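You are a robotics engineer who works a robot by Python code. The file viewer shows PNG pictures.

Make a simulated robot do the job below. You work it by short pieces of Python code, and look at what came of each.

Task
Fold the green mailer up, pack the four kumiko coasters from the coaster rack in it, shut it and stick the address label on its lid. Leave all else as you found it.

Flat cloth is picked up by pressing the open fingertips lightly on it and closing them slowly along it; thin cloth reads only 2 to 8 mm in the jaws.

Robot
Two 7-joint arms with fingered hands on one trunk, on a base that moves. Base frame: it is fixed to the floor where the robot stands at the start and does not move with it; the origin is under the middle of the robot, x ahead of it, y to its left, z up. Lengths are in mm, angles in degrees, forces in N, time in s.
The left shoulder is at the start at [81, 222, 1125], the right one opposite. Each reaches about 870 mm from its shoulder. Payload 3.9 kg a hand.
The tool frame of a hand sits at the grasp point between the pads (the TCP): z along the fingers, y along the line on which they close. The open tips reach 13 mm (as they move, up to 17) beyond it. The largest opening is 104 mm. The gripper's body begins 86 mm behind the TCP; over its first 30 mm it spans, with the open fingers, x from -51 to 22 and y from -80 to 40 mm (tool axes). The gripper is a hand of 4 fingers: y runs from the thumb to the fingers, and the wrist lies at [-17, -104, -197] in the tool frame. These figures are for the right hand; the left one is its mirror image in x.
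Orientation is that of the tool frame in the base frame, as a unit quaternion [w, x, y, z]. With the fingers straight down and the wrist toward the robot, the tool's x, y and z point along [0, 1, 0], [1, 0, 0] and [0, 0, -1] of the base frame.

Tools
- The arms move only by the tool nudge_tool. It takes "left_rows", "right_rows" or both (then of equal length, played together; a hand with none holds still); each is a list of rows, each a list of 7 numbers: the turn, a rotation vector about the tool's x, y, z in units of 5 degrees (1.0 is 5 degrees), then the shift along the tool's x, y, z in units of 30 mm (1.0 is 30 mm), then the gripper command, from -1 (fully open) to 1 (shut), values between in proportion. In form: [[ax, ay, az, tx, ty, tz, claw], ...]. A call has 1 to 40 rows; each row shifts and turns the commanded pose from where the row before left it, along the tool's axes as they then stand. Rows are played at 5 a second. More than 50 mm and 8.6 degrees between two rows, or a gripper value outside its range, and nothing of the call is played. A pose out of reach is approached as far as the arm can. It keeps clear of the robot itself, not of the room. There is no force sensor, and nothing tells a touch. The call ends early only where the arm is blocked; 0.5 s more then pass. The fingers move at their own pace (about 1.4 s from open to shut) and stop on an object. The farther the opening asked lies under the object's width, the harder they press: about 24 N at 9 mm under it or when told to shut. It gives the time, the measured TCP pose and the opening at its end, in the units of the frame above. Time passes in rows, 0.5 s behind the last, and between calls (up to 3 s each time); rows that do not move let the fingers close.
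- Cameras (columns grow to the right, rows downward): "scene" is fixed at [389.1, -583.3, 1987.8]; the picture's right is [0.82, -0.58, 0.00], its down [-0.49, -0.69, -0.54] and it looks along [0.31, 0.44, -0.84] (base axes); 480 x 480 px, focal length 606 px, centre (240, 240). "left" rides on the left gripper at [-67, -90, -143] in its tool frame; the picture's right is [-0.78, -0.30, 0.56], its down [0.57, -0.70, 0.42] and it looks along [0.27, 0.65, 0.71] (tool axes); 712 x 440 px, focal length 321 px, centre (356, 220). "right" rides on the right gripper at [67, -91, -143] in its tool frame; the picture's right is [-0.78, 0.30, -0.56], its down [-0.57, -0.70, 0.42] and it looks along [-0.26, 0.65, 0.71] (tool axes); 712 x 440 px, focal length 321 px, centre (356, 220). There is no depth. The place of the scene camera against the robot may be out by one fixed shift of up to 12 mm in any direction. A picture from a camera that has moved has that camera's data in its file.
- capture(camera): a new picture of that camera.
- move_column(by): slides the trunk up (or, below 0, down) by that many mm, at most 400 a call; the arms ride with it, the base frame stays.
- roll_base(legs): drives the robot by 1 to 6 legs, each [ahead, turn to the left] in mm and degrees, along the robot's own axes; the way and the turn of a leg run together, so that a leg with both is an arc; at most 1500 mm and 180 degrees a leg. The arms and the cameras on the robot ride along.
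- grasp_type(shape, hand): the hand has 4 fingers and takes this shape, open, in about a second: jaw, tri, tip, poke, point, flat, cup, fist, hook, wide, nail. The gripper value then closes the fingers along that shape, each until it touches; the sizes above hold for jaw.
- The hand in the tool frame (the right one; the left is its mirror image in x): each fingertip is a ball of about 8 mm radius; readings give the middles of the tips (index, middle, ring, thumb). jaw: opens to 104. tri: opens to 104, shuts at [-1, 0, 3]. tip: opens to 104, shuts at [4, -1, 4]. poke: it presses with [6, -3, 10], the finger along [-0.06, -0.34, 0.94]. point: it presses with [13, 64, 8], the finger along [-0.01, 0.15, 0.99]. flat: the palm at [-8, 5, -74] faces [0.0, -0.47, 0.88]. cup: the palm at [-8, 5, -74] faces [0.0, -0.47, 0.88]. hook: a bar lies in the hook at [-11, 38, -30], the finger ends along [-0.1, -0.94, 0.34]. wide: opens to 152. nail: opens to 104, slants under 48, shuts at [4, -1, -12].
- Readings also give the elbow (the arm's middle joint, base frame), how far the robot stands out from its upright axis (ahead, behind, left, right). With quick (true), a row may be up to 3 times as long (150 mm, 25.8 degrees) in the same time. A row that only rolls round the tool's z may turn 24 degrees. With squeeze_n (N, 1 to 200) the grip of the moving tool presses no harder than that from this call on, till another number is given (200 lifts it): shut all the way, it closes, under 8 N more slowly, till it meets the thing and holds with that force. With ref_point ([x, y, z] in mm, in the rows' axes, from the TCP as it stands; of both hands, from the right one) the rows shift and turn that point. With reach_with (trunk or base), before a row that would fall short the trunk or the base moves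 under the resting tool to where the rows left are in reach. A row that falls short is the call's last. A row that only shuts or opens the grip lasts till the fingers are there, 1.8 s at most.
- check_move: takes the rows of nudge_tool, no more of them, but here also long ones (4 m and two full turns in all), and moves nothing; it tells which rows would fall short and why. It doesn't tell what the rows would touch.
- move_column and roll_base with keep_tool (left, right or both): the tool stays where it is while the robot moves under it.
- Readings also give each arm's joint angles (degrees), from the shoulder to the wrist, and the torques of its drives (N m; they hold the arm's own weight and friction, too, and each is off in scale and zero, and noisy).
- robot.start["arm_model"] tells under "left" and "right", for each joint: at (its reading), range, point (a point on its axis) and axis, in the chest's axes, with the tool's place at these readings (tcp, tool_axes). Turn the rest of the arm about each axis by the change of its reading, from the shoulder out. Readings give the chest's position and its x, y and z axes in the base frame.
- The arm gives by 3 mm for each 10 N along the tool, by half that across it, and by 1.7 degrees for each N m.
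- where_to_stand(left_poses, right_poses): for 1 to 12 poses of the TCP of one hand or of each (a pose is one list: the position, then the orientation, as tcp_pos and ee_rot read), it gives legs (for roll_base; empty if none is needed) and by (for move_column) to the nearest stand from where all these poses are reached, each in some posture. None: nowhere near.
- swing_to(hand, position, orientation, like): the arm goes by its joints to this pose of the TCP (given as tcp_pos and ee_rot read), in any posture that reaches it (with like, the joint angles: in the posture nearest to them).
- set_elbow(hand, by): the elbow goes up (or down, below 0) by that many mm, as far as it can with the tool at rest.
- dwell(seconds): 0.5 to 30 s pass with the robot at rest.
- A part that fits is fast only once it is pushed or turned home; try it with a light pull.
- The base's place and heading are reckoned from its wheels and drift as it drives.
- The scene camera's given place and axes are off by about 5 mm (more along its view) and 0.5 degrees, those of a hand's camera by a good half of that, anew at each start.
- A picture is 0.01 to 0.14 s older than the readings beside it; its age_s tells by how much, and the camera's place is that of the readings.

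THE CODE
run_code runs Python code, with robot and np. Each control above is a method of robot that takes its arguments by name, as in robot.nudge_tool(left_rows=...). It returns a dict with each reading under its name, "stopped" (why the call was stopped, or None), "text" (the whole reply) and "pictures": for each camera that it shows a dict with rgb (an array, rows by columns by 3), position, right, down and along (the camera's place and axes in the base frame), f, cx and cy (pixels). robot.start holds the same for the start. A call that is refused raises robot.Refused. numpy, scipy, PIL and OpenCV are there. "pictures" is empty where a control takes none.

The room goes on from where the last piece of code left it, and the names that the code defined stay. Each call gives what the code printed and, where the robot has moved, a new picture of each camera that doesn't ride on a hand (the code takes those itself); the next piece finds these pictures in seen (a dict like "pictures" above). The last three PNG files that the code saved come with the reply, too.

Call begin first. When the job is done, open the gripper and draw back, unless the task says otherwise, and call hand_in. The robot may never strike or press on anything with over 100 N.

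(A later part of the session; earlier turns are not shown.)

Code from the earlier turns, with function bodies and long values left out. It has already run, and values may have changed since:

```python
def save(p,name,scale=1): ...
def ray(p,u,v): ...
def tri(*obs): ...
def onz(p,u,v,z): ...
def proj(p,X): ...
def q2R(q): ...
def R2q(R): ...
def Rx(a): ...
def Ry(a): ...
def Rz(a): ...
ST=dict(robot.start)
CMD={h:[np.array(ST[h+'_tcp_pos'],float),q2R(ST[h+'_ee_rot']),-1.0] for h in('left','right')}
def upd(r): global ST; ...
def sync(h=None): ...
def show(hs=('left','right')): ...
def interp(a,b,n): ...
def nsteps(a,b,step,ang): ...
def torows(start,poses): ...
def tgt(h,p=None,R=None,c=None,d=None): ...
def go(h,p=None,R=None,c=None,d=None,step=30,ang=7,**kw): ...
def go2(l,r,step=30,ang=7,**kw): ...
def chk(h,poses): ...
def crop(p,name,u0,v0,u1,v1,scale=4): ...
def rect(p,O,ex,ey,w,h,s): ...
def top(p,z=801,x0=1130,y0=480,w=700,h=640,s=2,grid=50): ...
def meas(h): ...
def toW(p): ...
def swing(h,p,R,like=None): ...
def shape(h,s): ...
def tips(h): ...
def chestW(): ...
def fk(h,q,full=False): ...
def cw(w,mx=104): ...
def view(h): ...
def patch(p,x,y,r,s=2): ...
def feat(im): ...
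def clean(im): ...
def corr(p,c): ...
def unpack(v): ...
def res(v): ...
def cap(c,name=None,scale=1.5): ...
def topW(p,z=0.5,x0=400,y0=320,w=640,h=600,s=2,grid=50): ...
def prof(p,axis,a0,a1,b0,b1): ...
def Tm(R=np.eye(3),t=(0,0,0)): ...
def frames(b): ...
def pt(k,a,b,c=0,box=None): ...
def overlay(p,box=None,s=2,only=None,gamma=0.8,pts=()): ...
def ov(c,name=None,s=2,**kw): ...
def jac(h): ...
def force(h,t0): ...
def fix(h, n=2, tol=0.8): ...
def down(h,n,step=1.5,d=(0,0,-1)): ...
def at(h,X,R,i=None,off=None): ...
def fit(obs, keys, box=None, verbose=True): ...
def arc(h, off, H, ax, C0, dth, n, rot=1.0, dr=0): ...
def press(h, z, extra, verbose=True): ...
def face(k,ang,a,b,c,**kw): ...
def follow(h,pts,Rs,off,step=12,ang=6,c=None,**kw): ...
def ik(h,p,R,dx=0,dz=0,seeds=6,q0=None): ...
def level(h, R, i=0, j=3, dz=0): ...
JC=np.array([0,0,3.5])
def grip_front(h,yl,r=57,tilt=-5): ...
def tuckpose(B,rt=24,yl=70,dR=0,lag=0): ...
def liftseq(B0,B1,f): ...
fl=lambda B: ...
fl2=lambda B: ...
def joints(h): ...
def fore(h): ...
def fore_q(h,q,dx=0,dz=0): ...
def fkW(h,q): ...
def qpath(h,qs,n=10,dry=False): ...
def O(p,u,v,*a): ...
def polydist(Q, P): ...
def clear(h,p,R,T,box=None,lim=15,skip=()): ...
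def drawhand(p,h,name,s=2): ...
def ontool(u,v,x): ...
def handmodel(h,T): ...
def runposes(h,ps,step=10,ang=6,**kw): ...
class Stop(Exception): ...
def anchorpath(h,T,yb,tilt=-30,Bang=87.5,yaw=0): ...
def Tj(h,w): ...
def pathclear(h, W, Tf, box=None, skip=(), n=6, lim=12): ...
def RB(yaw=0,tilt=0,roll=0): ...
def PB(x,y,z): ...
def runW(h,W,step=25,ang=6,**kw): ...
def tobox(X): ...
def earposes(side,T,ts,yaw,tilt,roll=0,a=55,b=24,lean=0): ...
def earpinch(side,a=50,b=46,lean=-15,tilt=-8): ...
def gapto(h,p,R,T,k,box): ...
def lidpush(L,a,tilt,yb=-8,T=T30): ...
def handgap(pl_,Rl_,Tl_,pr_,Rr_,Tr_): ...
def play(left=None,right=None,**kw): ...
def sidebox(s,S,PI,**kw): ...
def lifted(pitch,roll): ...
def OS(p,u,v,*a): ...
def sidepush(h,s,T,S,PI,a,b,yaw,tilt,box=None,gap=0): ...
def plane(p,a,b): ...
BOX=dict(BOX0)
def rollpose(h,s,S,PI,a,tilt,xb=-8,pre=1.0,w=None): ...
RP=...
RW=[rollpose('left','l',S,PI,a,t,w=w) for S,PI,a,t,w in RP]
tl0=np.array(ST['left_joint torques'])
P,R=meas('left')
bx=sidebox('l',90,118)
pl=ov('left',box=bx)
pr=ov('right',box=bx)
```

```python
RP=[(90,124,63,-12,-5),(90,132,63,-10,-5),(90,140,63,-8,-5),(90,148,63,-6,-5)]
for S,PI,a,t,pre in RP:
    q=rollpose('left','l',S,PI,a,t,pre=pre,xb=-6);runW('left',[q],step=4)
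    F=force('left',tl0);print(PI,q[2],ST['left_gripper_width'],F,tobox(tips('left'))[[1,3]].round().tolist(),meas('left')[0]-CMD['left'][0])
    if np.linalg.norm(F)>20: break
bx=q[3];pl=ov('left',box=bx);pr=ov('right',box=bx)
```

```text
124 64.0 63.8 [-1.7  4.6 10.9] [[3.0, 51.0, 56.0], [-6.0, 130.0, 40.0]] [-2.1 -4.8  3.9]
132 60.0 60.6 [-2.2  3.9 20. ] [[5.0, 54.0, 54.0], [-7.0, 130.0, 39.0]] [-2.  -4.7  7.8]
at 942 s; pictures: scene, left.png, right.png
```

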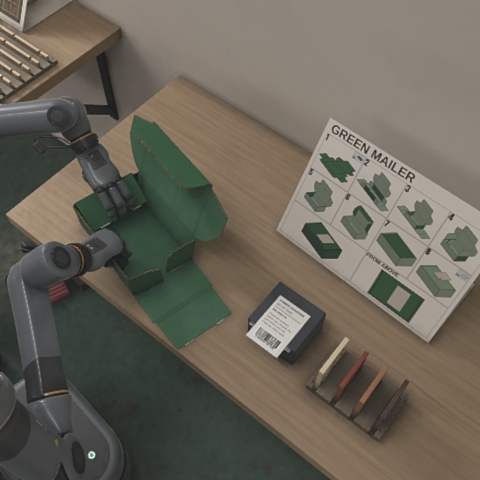

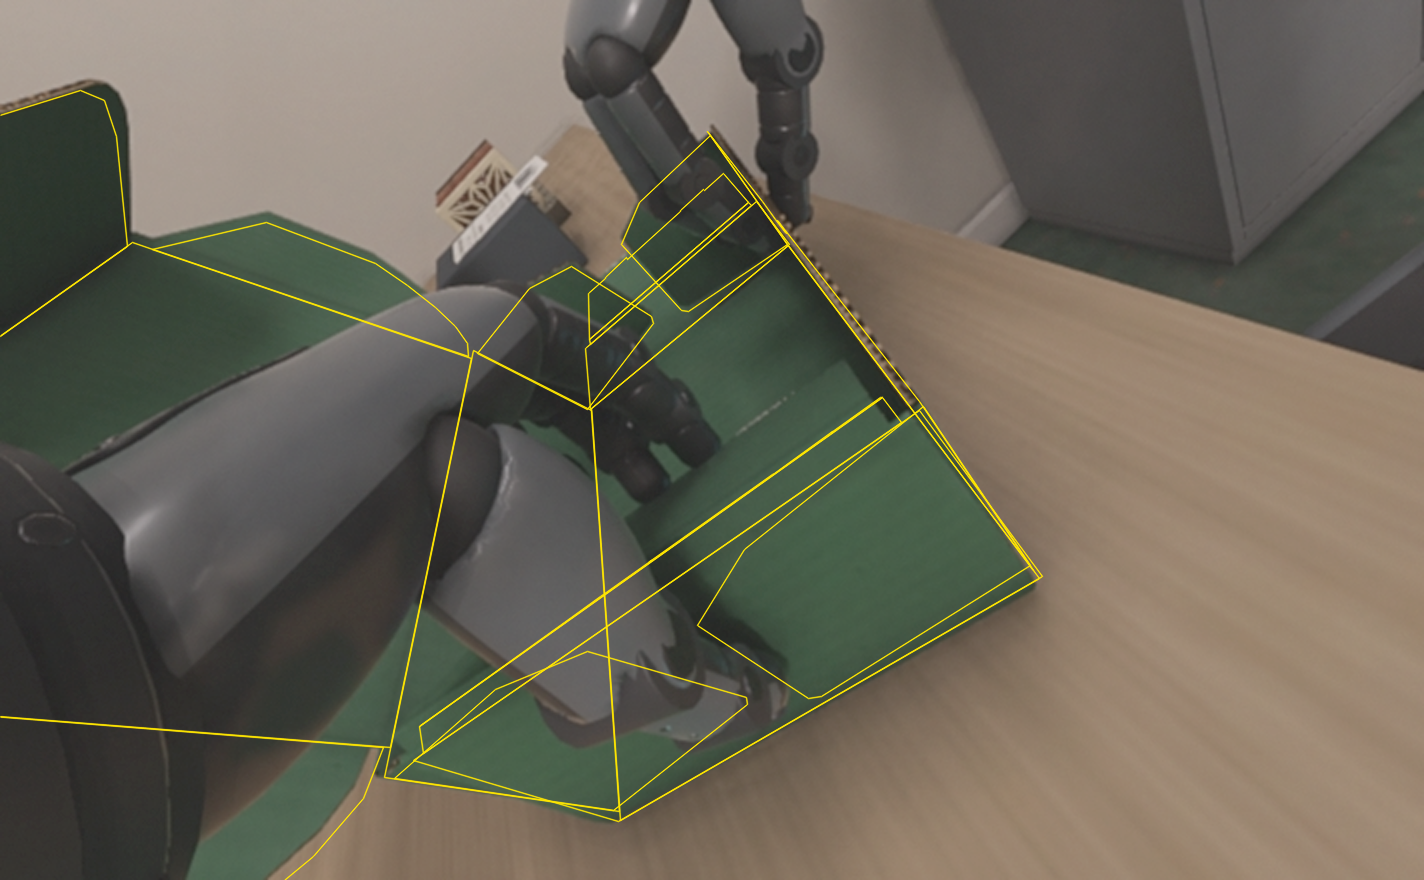

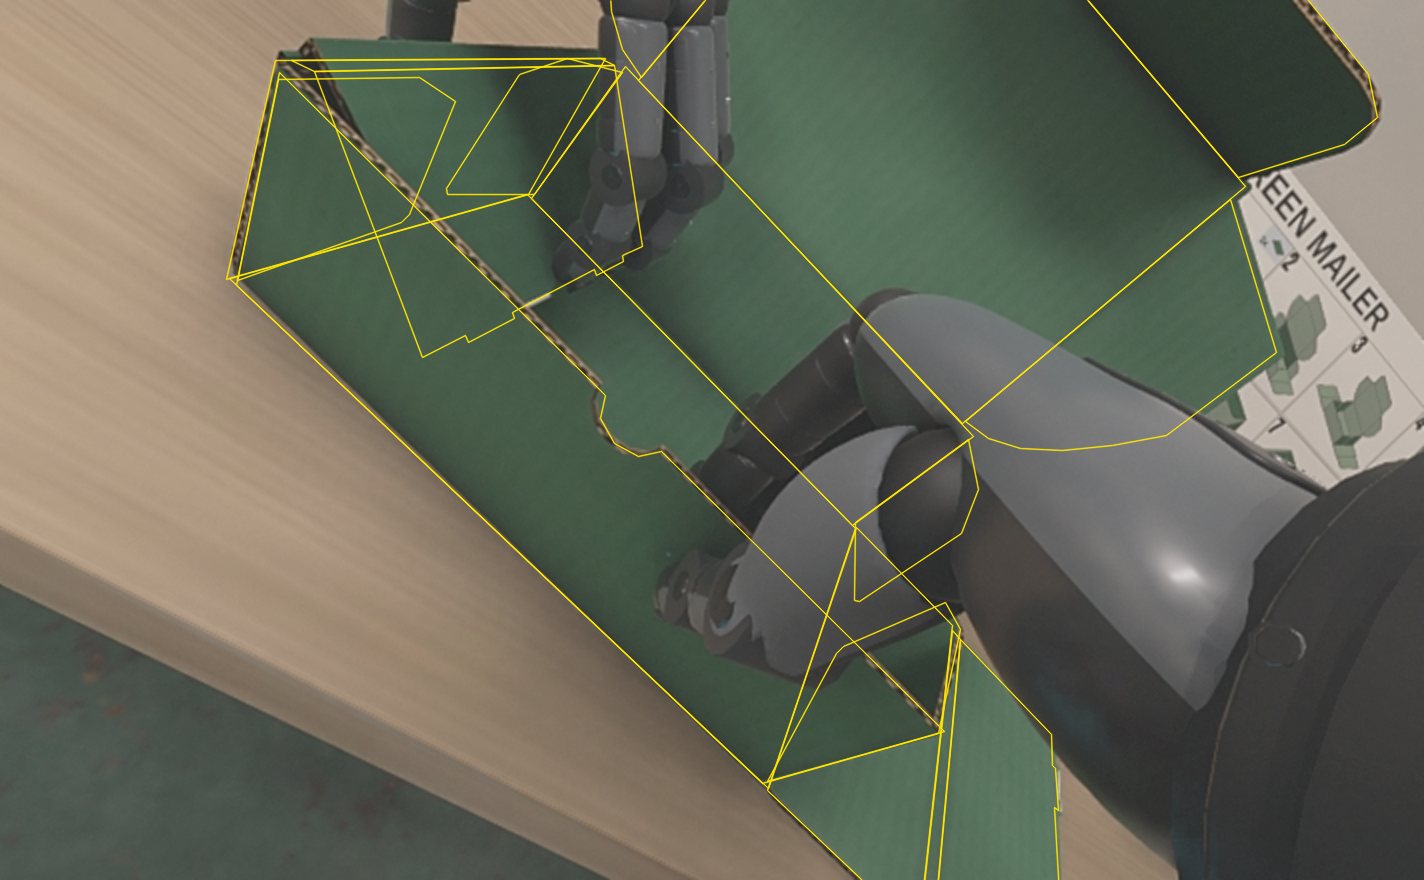

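```python
for x in [(90,120,63,-13,-4),(90,108,62,-17,-2)]:
    q=rollpose('left','l',*x[:4],pre=x[4],xb=-6);runW('left',[q],step=4)
print(force('left',tl0),tobox(tips('left')))
BOX.update(Sl=90,Pl=30,Il=78)
Pe,Re=earpinch('r',a=50,b=46,lean=-10);up=-Re[:,2]
Pa=np.array([Pe[0]-12,Pe[1]-6,105])
m=meas('right')
W=[[m[0],m[1],30],[m[0]+[0,0,60],m[1],36],[PB(-35,-95,130),RB(50,-8),36],[Pa+[0,-10,15],Re,36],[Pa,Re,36],[Pe+up*20,Re,36],[Pe,Re,36]]
pathclear('right',W,lambda w:Tj('right',w));print([handgap(*meas('left'),ST['left_fingertips'],q[0],q[1],Tj('right',36)) for q in W])
```

```text
[-1.7  6.4  1.5] [[-17.5  49.5  72.6]
 [  4.5  48.8  72. ]
 [ 26.5  53.   74.7]
 [ -6.6 130.5  48.2]]
[-114.  -20.  116.] {'F': (8, 'idx')} ik 0.0 16.7 fore [-274.    1.  270.] elb [-497. -218.  131.]
[-76. -77. 130.] {} ik 0.0 10.5 fore [-199. -129.  315.] elb [-446. -285.  138.]
[ -20. -128.  120.] {} ik 0.0 29.1 fore [ -84. -219.  328.] elb [-345. -427.  254.]
[ -20. -118.  105.] {} ik 0.0 29.7 fore [ -84. -209.  313.] elb [-337. -437.  274.]
[ -12. -114.   78.] {} ik 0.0 33.9 fore [ -74. -204.  287.] elb [-330. -431.  271.]
[  -8. -112.   58.] {} ik 0.0 36.5 fore [ -69. -201.  268.] elb [-323. -430.  276.]
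[63, 72, 107, 144, 130, 123, 118]
at 945 s; pictures: scene
```

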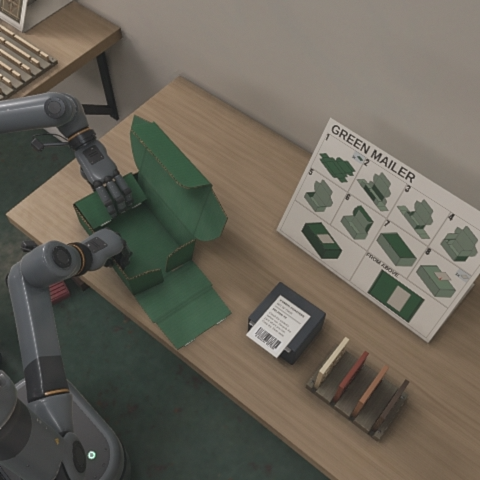

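```python
go('right',d=[2,0,13],step=4);sync('right');go('right',c=cw(34));go('right')
m=meas('right');W[1][0]=m[0]+[0,0,60];W[1][1]=m[1]
chk('right',W[1:])
runW('right',W[1:2],step=14);runW('right',W[2:4],step=25);fix('right');show()
pl=ov('left');pr=ov('right')
```

```text
every row is in reach
right fingertips at the last pose, as now bent (base frame): [[669.0, 69.0, 854.0], [688.0, 72.0, 857.0], [708.0, 74.0, 864.0], [686.0, 20.0, 850.0]]
left p [-21.6 103.6  60.4] err [ 1.  -1.7 -2. ] rerr [ 0.1 -0.   0.1] w 67.0 q [ 31.4  48.  -36.2  94.8 106.1 -68.7 -69.4]
right p [ -20.4 -126.9  119.9] err [ 0.1  0.9 -0.1] rerr [-0.2  0.3  0. ] w 35.2 q [ 23.   51.  -26.3 115.3  83.6 -67.  -49.8]
t 954.1 stopped None
at 954 s; pictures: scene, left.png, right.png
```

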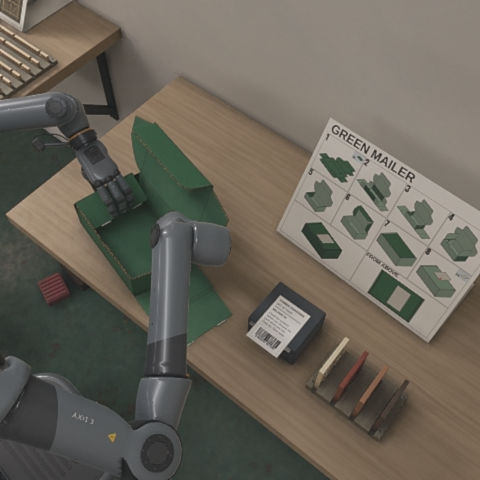

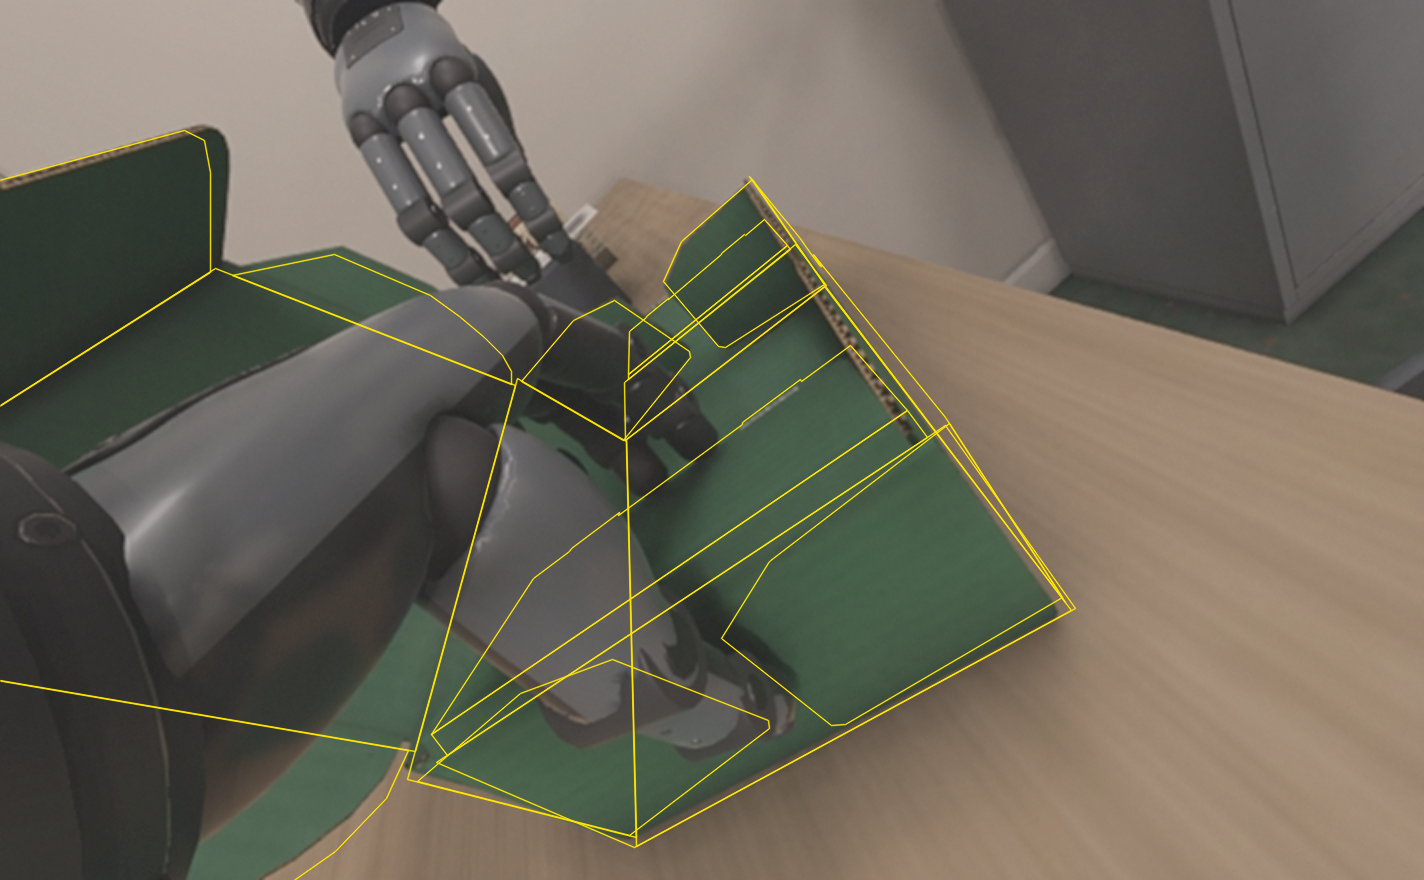

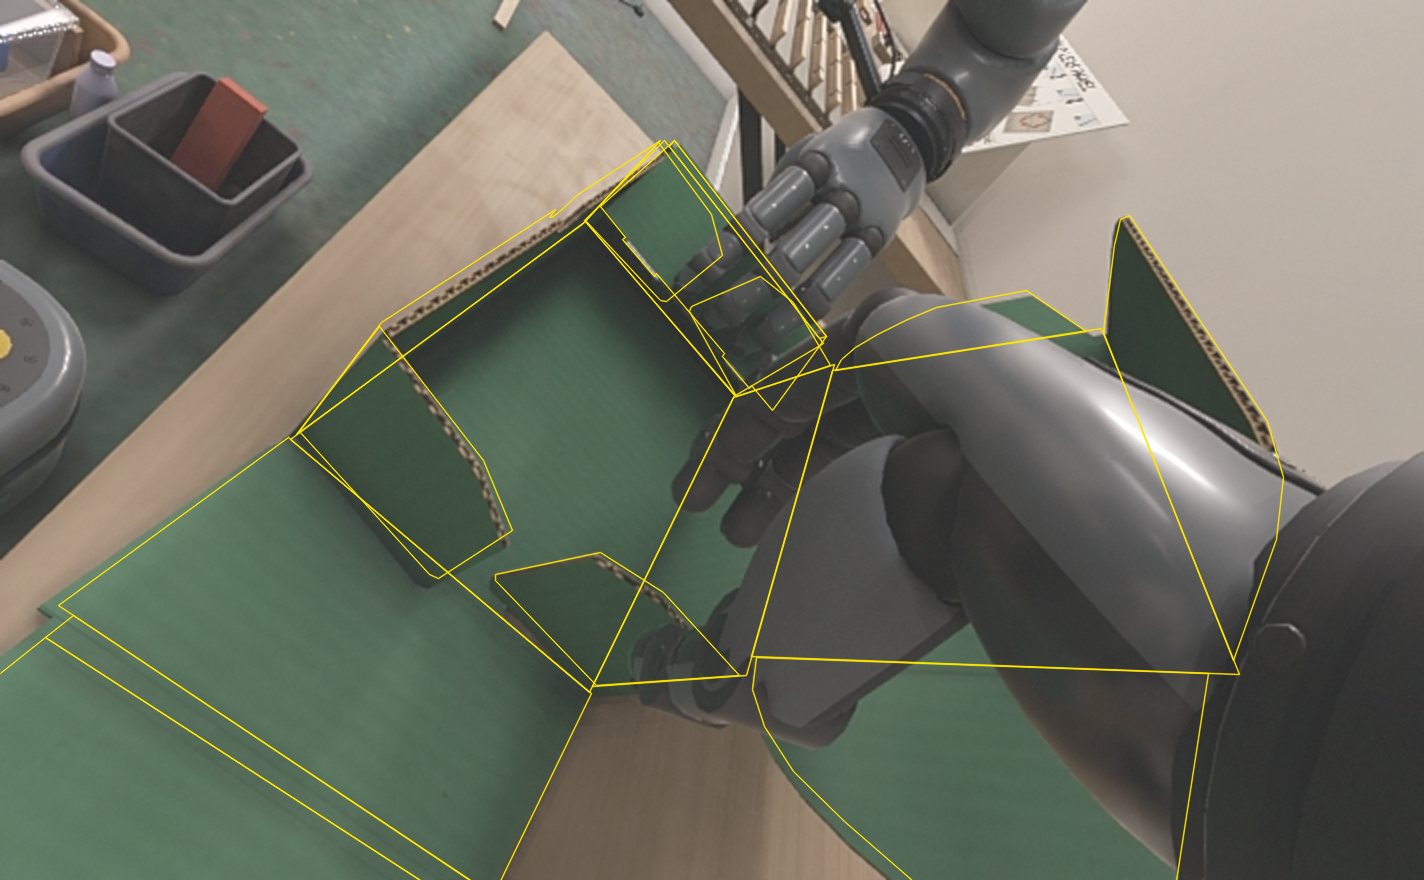

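```python
BOX=fit([O(pr,39,609,'Sr',77.2,-77.5),O(pr,289,440,'Sr',0,-77.5),O(pr,588,696,'Sr',0,77.5),O(pr,597,558,'EBr',72,58.5),O(pr,385,333,'F',76.5,118),O(pr,507,543,'EFr',72,-58.5),O(pl,1058,610,'Sl',0,77.5),O(pl,341,247,'Wr',67.5,118.5),O(pr,1025,296,'Wl',67.5,-118.5)],['x','y','yaw','F','EFr','EBr','B'])
Pe,Re=earpinch('r',a=50,b=42,lean=-10);up=-Re[:,2]
runW('right',[[Pe+up*45+[0,4,0],Re,36],[Pe+up*20,Re,36],[Pe,Re,36]],step=12);fix('right');print(tobox(tips('right')))
go('right',c=1.0,squeeze_n=24);go('right');print(ST['right_fingertips']);sync('right')
ey=Rz(BOX['yaw'])[:,1];tq0=np.array(ST['right_joint torques'])
play(right=arc('right',JC,pt('B',0,0),-ey,None,90-BOX['B'],6));print(force('right',tq0))
show();b=dict(BOX,B=90);pr=ov('right',box=b);pl=ov('left',box=b)
```

```text
{'x': -28.3, 'y': 8.9, 'yaw': -8.4, 'F': 90.9, 'EFr': 81.3, 'EBr': 88.4, 'B': 78.2} res [ 3.  -0.5 -3.  -0.1 -1.   2.9 -1.5 -0.9 -0.3  0.2  0.1  0.1  0.8 -0.5 -0.5  0.8  2.7  0.2]
[[  24.6  -94.1   51.2]
 [  44.7  -91.5   54.2]
 [  64.6  -90.7   60.4]
 [  40.5 -145.8   46.5]]
[[6.6, 4.7, 3.9], [-10.5, 3.8, 3.7], [-29.6, 2.7, 0.9], [-0.1, -9.4, 1.6]]
[ 3.9  0.9 -0.3]
left p [-21.7 103.6  60.4] err [ 0.9 -1.7 -2. ] rerr [-0.  -0.   0.1] w 63.4 q [ 31.4  48.  -36.2  94.7 106.1 -68.7 -69.5]
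right p [ -18.6 -112.3   44.3] err [ 1.4  0.4 -0.1] rerr [0.  0.1 0.1] w 0.0 q [ 14.9  47.4 -33.8 115.5  66.3 -52.2 -55.9]
t 960.0 stopped None
at 960 s; pictures: scene, right.png, left.png
```

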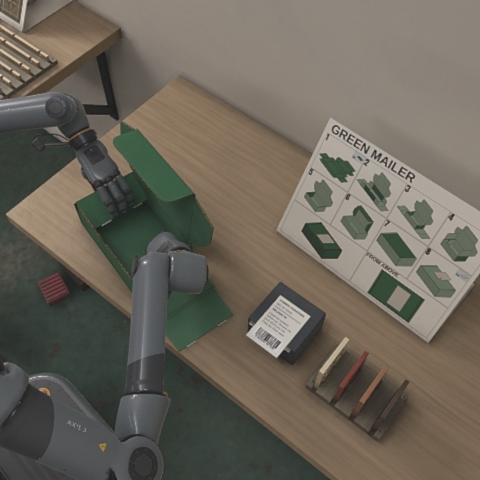

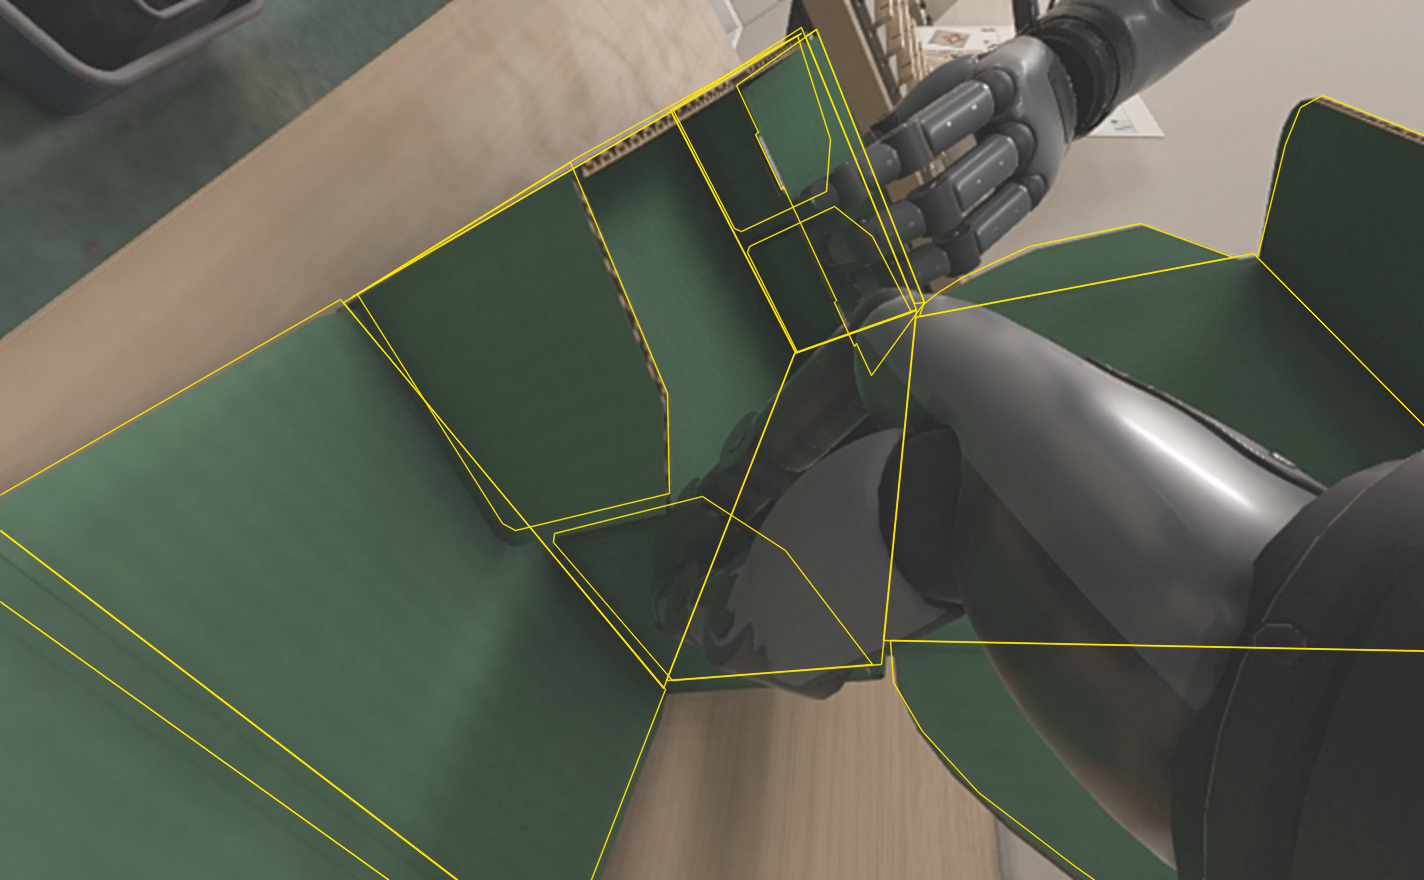

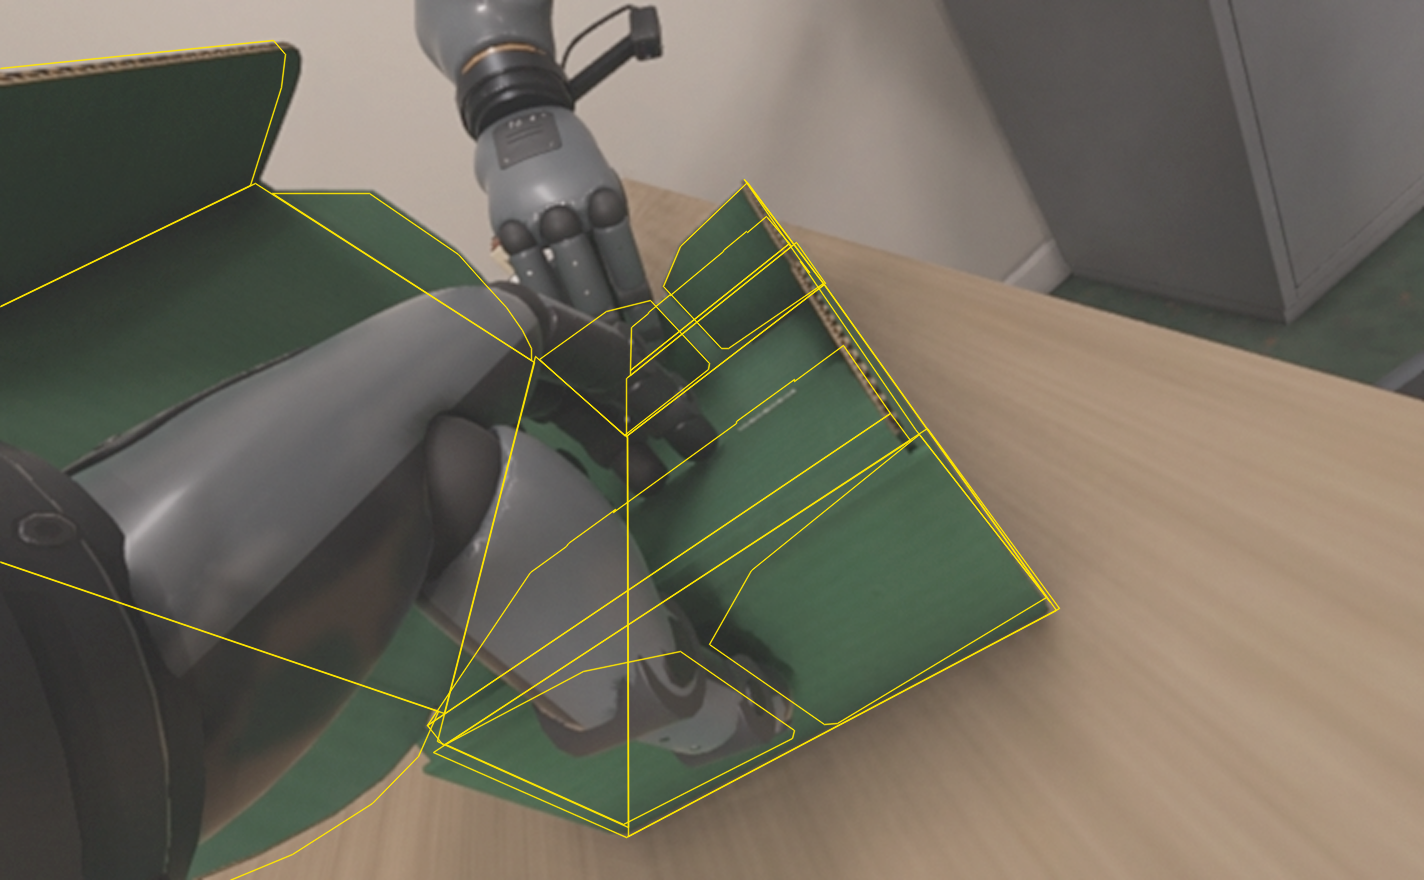

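```python
go('right',d=[0,0,-8],step=3);print(force('right',tq0));BOX['B']=90.5
def dorol(h,s,RP,t0,xb=-6,lim=20):
    for S,PI,a,t,pre in RP:
        q=rollpose(h,s,S,PI,a,t,pre=pre,xb=xb);runW(h,[q],step=4)
        F=force(h,t0);print(PI,q[2],ST[h+'_gripper_width'],F,tobox(tips(h))[[1,3]].round().tolist(),meas(h)[0]-CMD[h][0])
        if np.linalg.norm(F)>lim: break
    return q[3]
bx=dorol('left','l',[(90,116,62,-15,-4),(90,124,62,-12,-5),(90,132,62,-10,-5),(90,140,62,-8,-4),(90,148,62,-6,-4)],tl0)
pl=ov('left',box=bx);pr=ov('right',box=bx)
```

```text
[7.2 1.2 7.9]
116 66.0 67.7 [-1.8  5.2  3. ] [[5.0, 49.0, 63.0], [-6.0, 131.0, 42.0]] [-0.7 -2.9  0.5]
124 63.0 58.6 [-2.   6.   3.5] [[6.0, 58.0, 52.0], [-6.0, 130.0, 38.0]] [-0.  -0.7 -0.7]
132 59.0 58.2 [-3.1  4.8  4.3] [[7.0, 57.0, 45.0], [-5.0, 131.0, 33.0]] [ 0.3 -2.8 -0.7]
140 52.0 49.6 [-1.7  4.2  2.8] [[6.0, 65.0, 38.0], [-5.0, 129.0, 30.0]] [-0.1 -1.4  0. ]
148 46.0 43.4 [-3.8  5.8  5.5] [[7.0, 71.0, 31.0], [-3.0, 127.0, 27.0]] [ 0.9 -2.8  0.7]
at 966 s; pictures: scene, left.png, right.png
```

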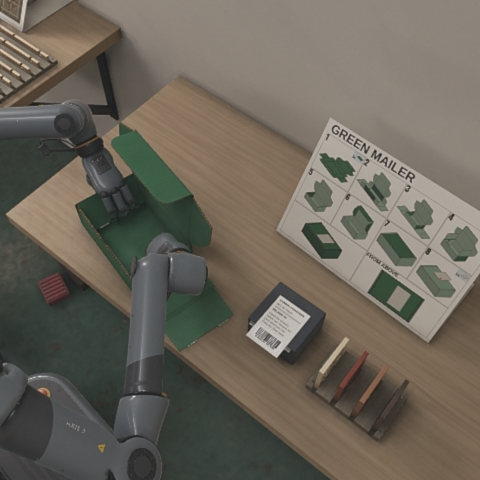

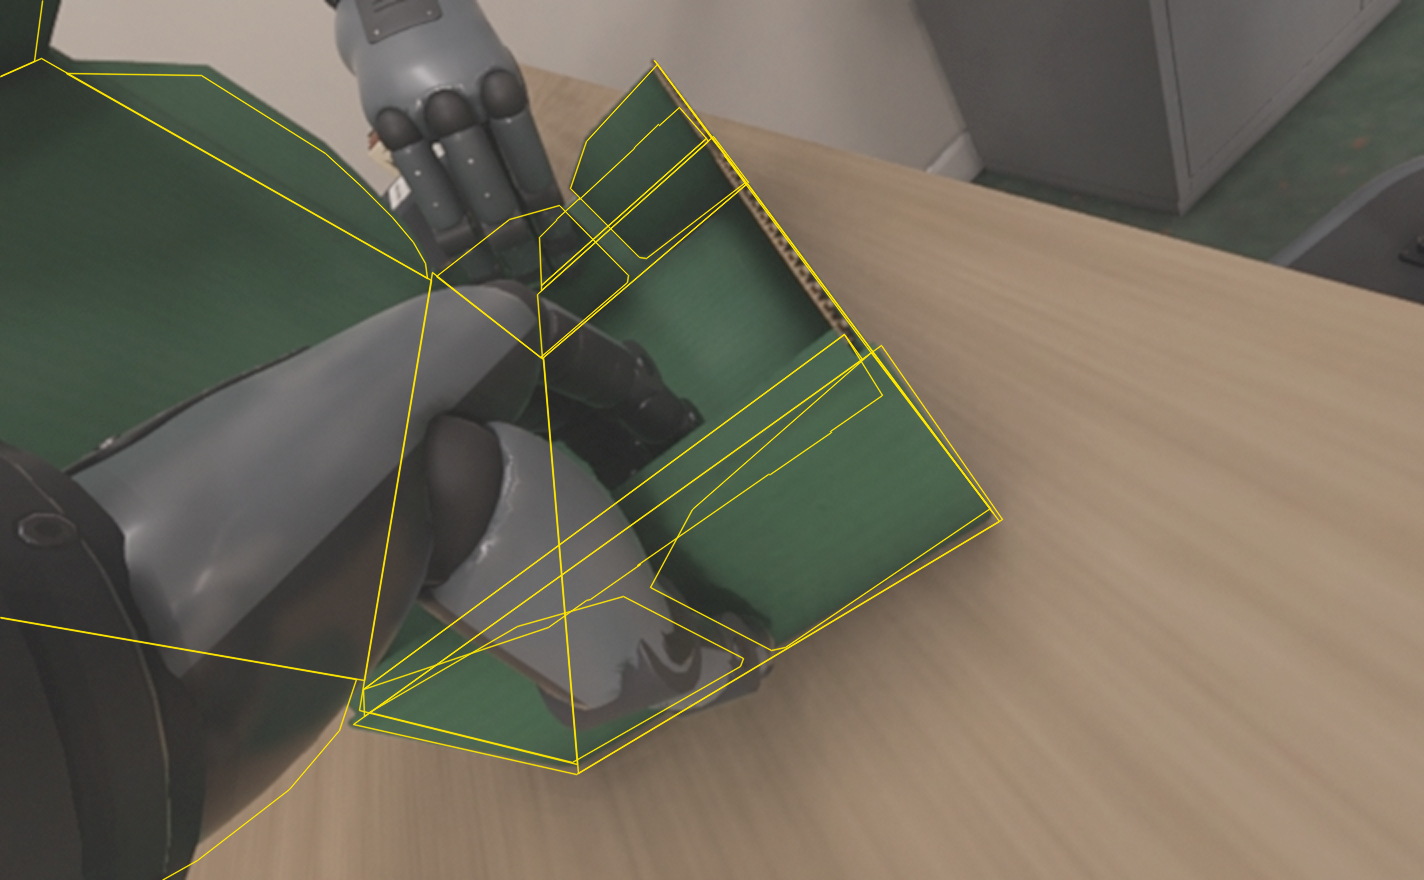

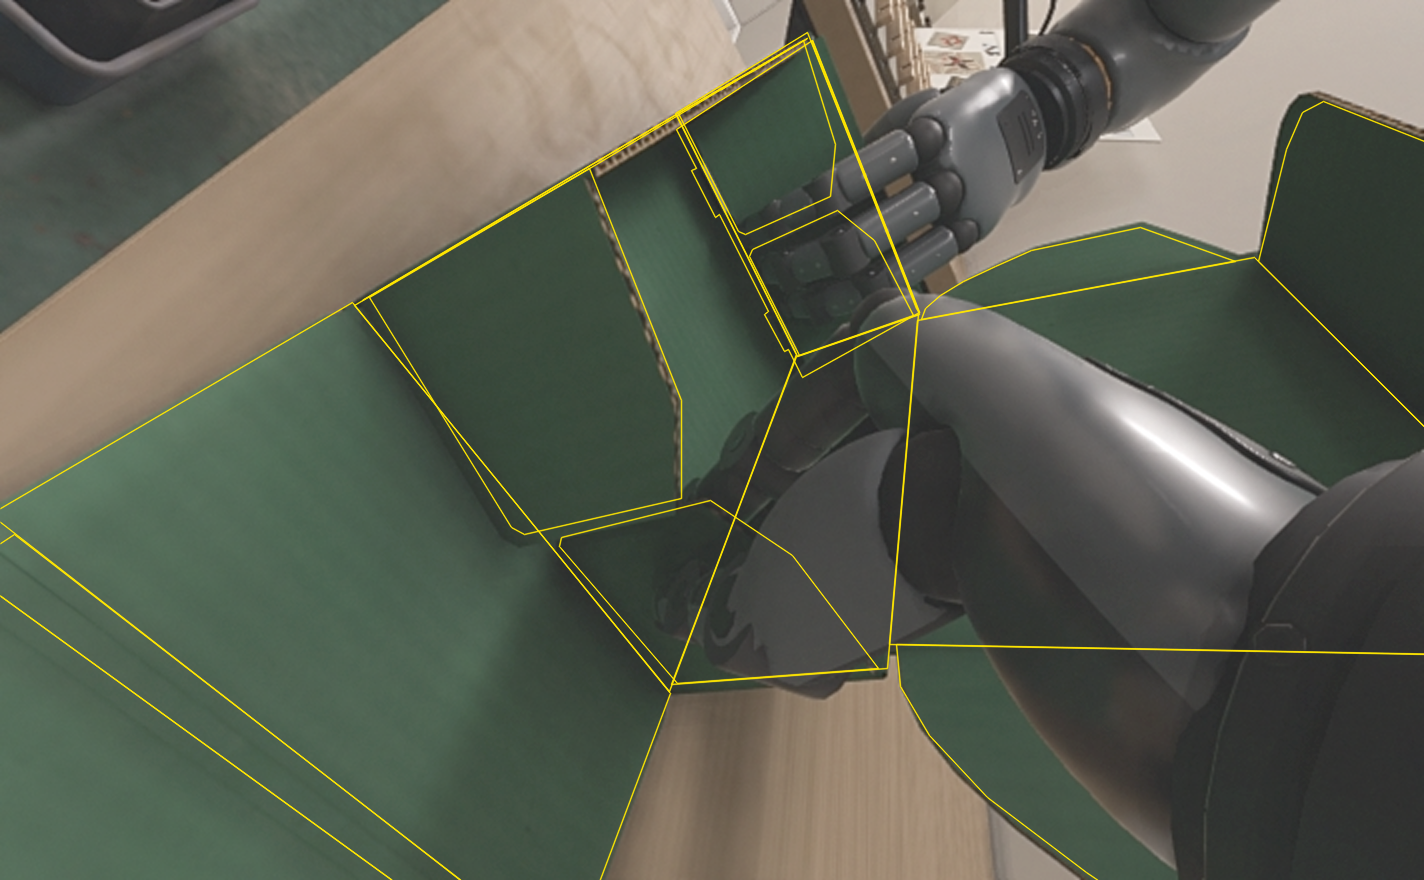

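```python
bx=dorol('left','l',[(90,156,61,-4,-3),(90,163,60,-3,-2),(90,170,59,-2,-2),(90,176,58,-2,-2)],tl0)
pr=ov('right','r0.png',box=bx)
q=rollpose('left','l',90,180,58,-2,pre=-1,xb=-6);runW('left',[q],step=3)
go('left',c=1.0,squeeze_n=24);go('left');print(ST['left_gripper_width'],tobox(tips('left')),force('left',tl0));show()
BOX.update(Sl=90,Pl=90,Il=90,EFl=90,EBl=90)
pl=ov('left');pr=ov('right')
```

```text
156 37.0 30.9 [-2.9  7.6  4.5] [[4.0, 84.0, 25.0], [-6.0, 125.0, 23.0]] [-0.8 -0.2 -2.3]
163 29.0 30.2 [-2.4  4.1  3.7] [[5.0, 84.0, 24.0], [-5.0, 125.0, 22.0]] [-0.  -3.  -0.6]
170 21.0 23.3 [-3.7  8.5  3.3] [[5.0, 96.0, 20.0], [-6.0, 123.0, 22.0]] [ 0.1  1.5 -2.2]
176 15.0 19.2 [-3.1  5.6  3.7] [[3.0, 97.0, 19.0], [-7.0, 123.0, 20.0]] [-1.9 -2.  -0.9]
15.0 [[-14.7 102.2  18.6]
 [  4.7 100.4  20.3]
 [ 24.2 101.4  22.7]
 [ -5.5 123.9  21.1]] [-3.8  6.1  5.6]
left p [-17.7 124.7  21.9] err [-0.3 -0.9  0. ] rerr [0.2 0.  0.3] w 15.0 q [ 35.3  48.  -44.7  95.   92.5 -68.3 -62.7]
right p [ -19.  -111.    42.7] err [1.  1.7 6.3] rerr [ 0.2 -0.8  0.1] w 0.0 q [ 14.6  47.3 -33.9 115.3  66.  -51.4 -56.5]
t 971.0 stopped None
at 971 s; pictures: scene, r0.png, left.png, right.png
```

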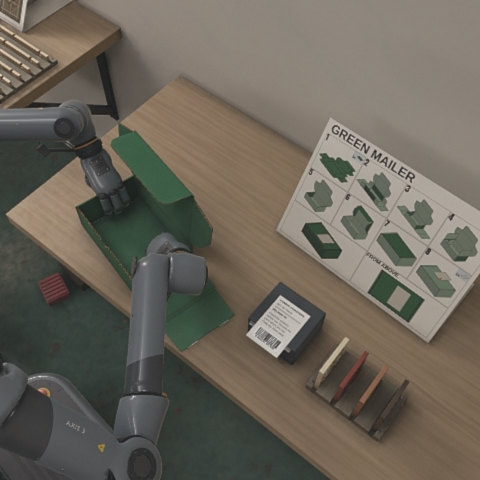

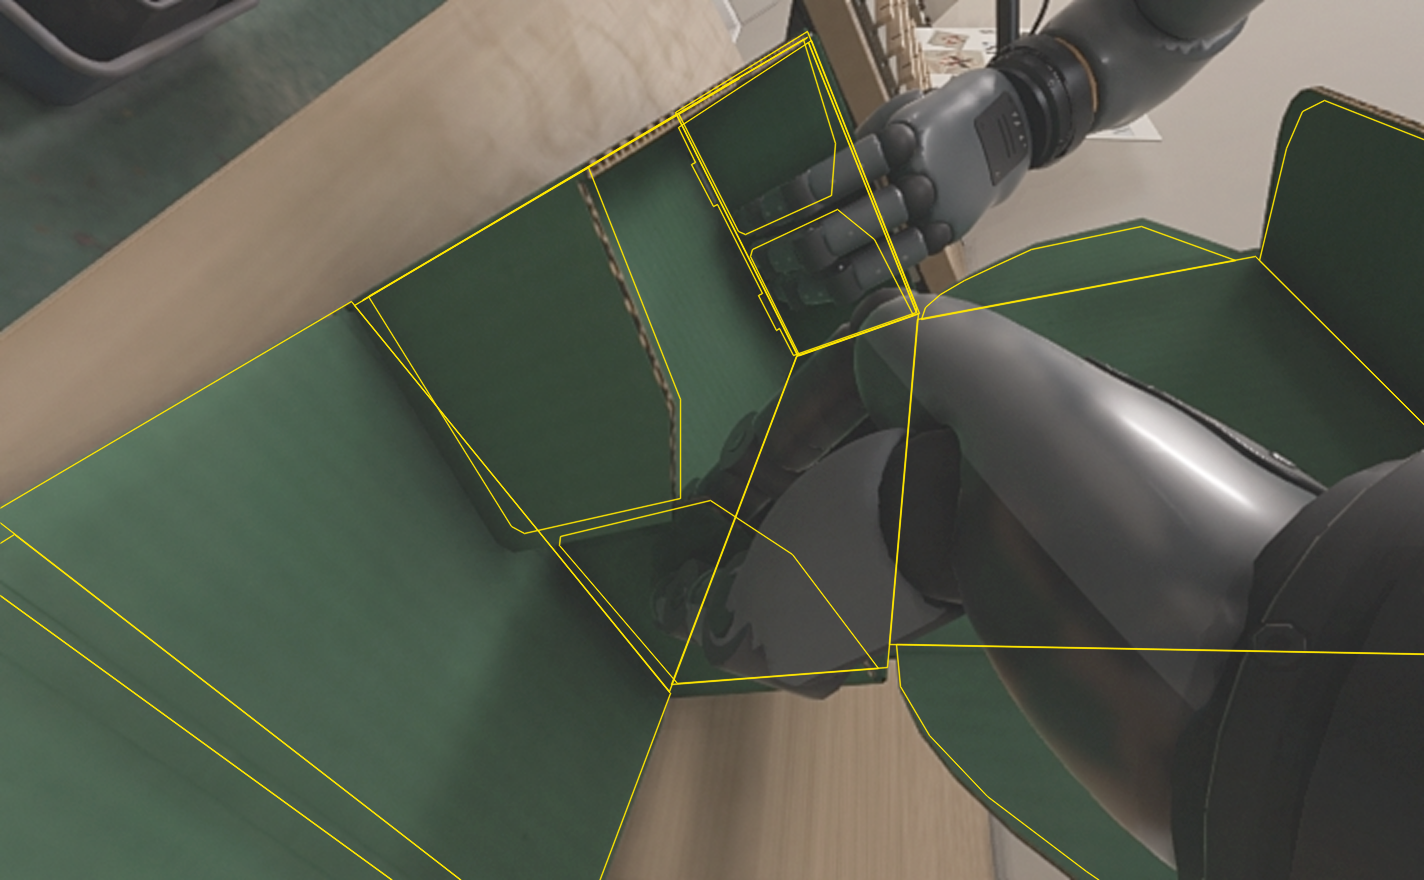

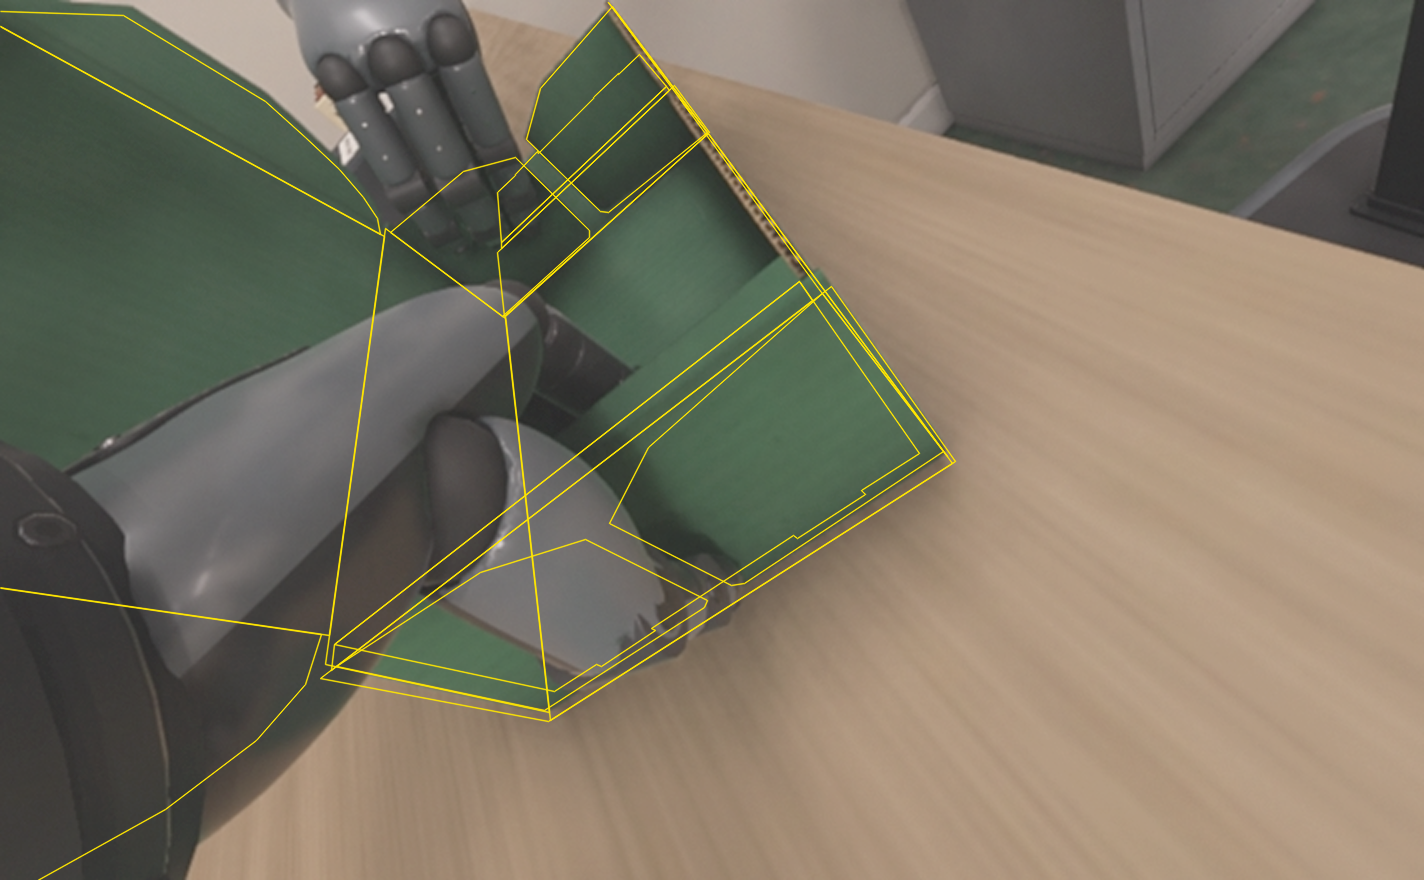

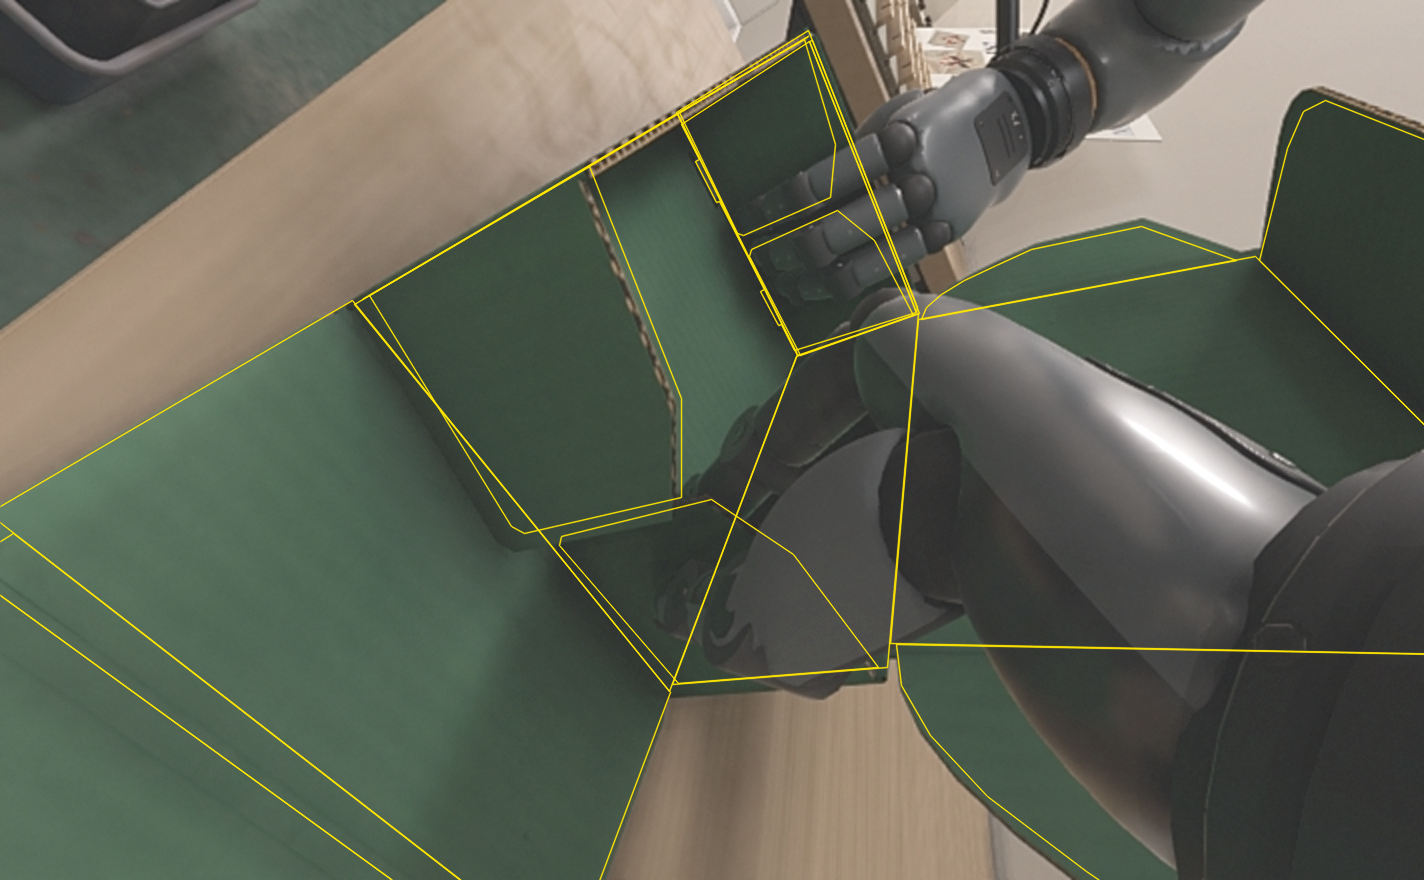

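```python
upd(robot.dwell(seconds=15));print(ST['left_gripper_width'],ST['left_fingertips'])
sync('left');go('left',c=cw(45));go('left');
pr=cap('right');crop(pr,'r0.png',300,0,540,220,5)
go('left',d=[0,0,85],step=15)
pr=cap('right');crop(pr,'r1.png',300,0,540,220,5);pl=ov('left')
```

```text
14.0 [[-8.2, 12.5, 3.4], [11.3, 12.9, 2.9], [30.9, 14.0, -1.5], [0.2, -8.5, 0.4]]
at 990 s; pictures: scene, r0.png, r1.png, left.png
```

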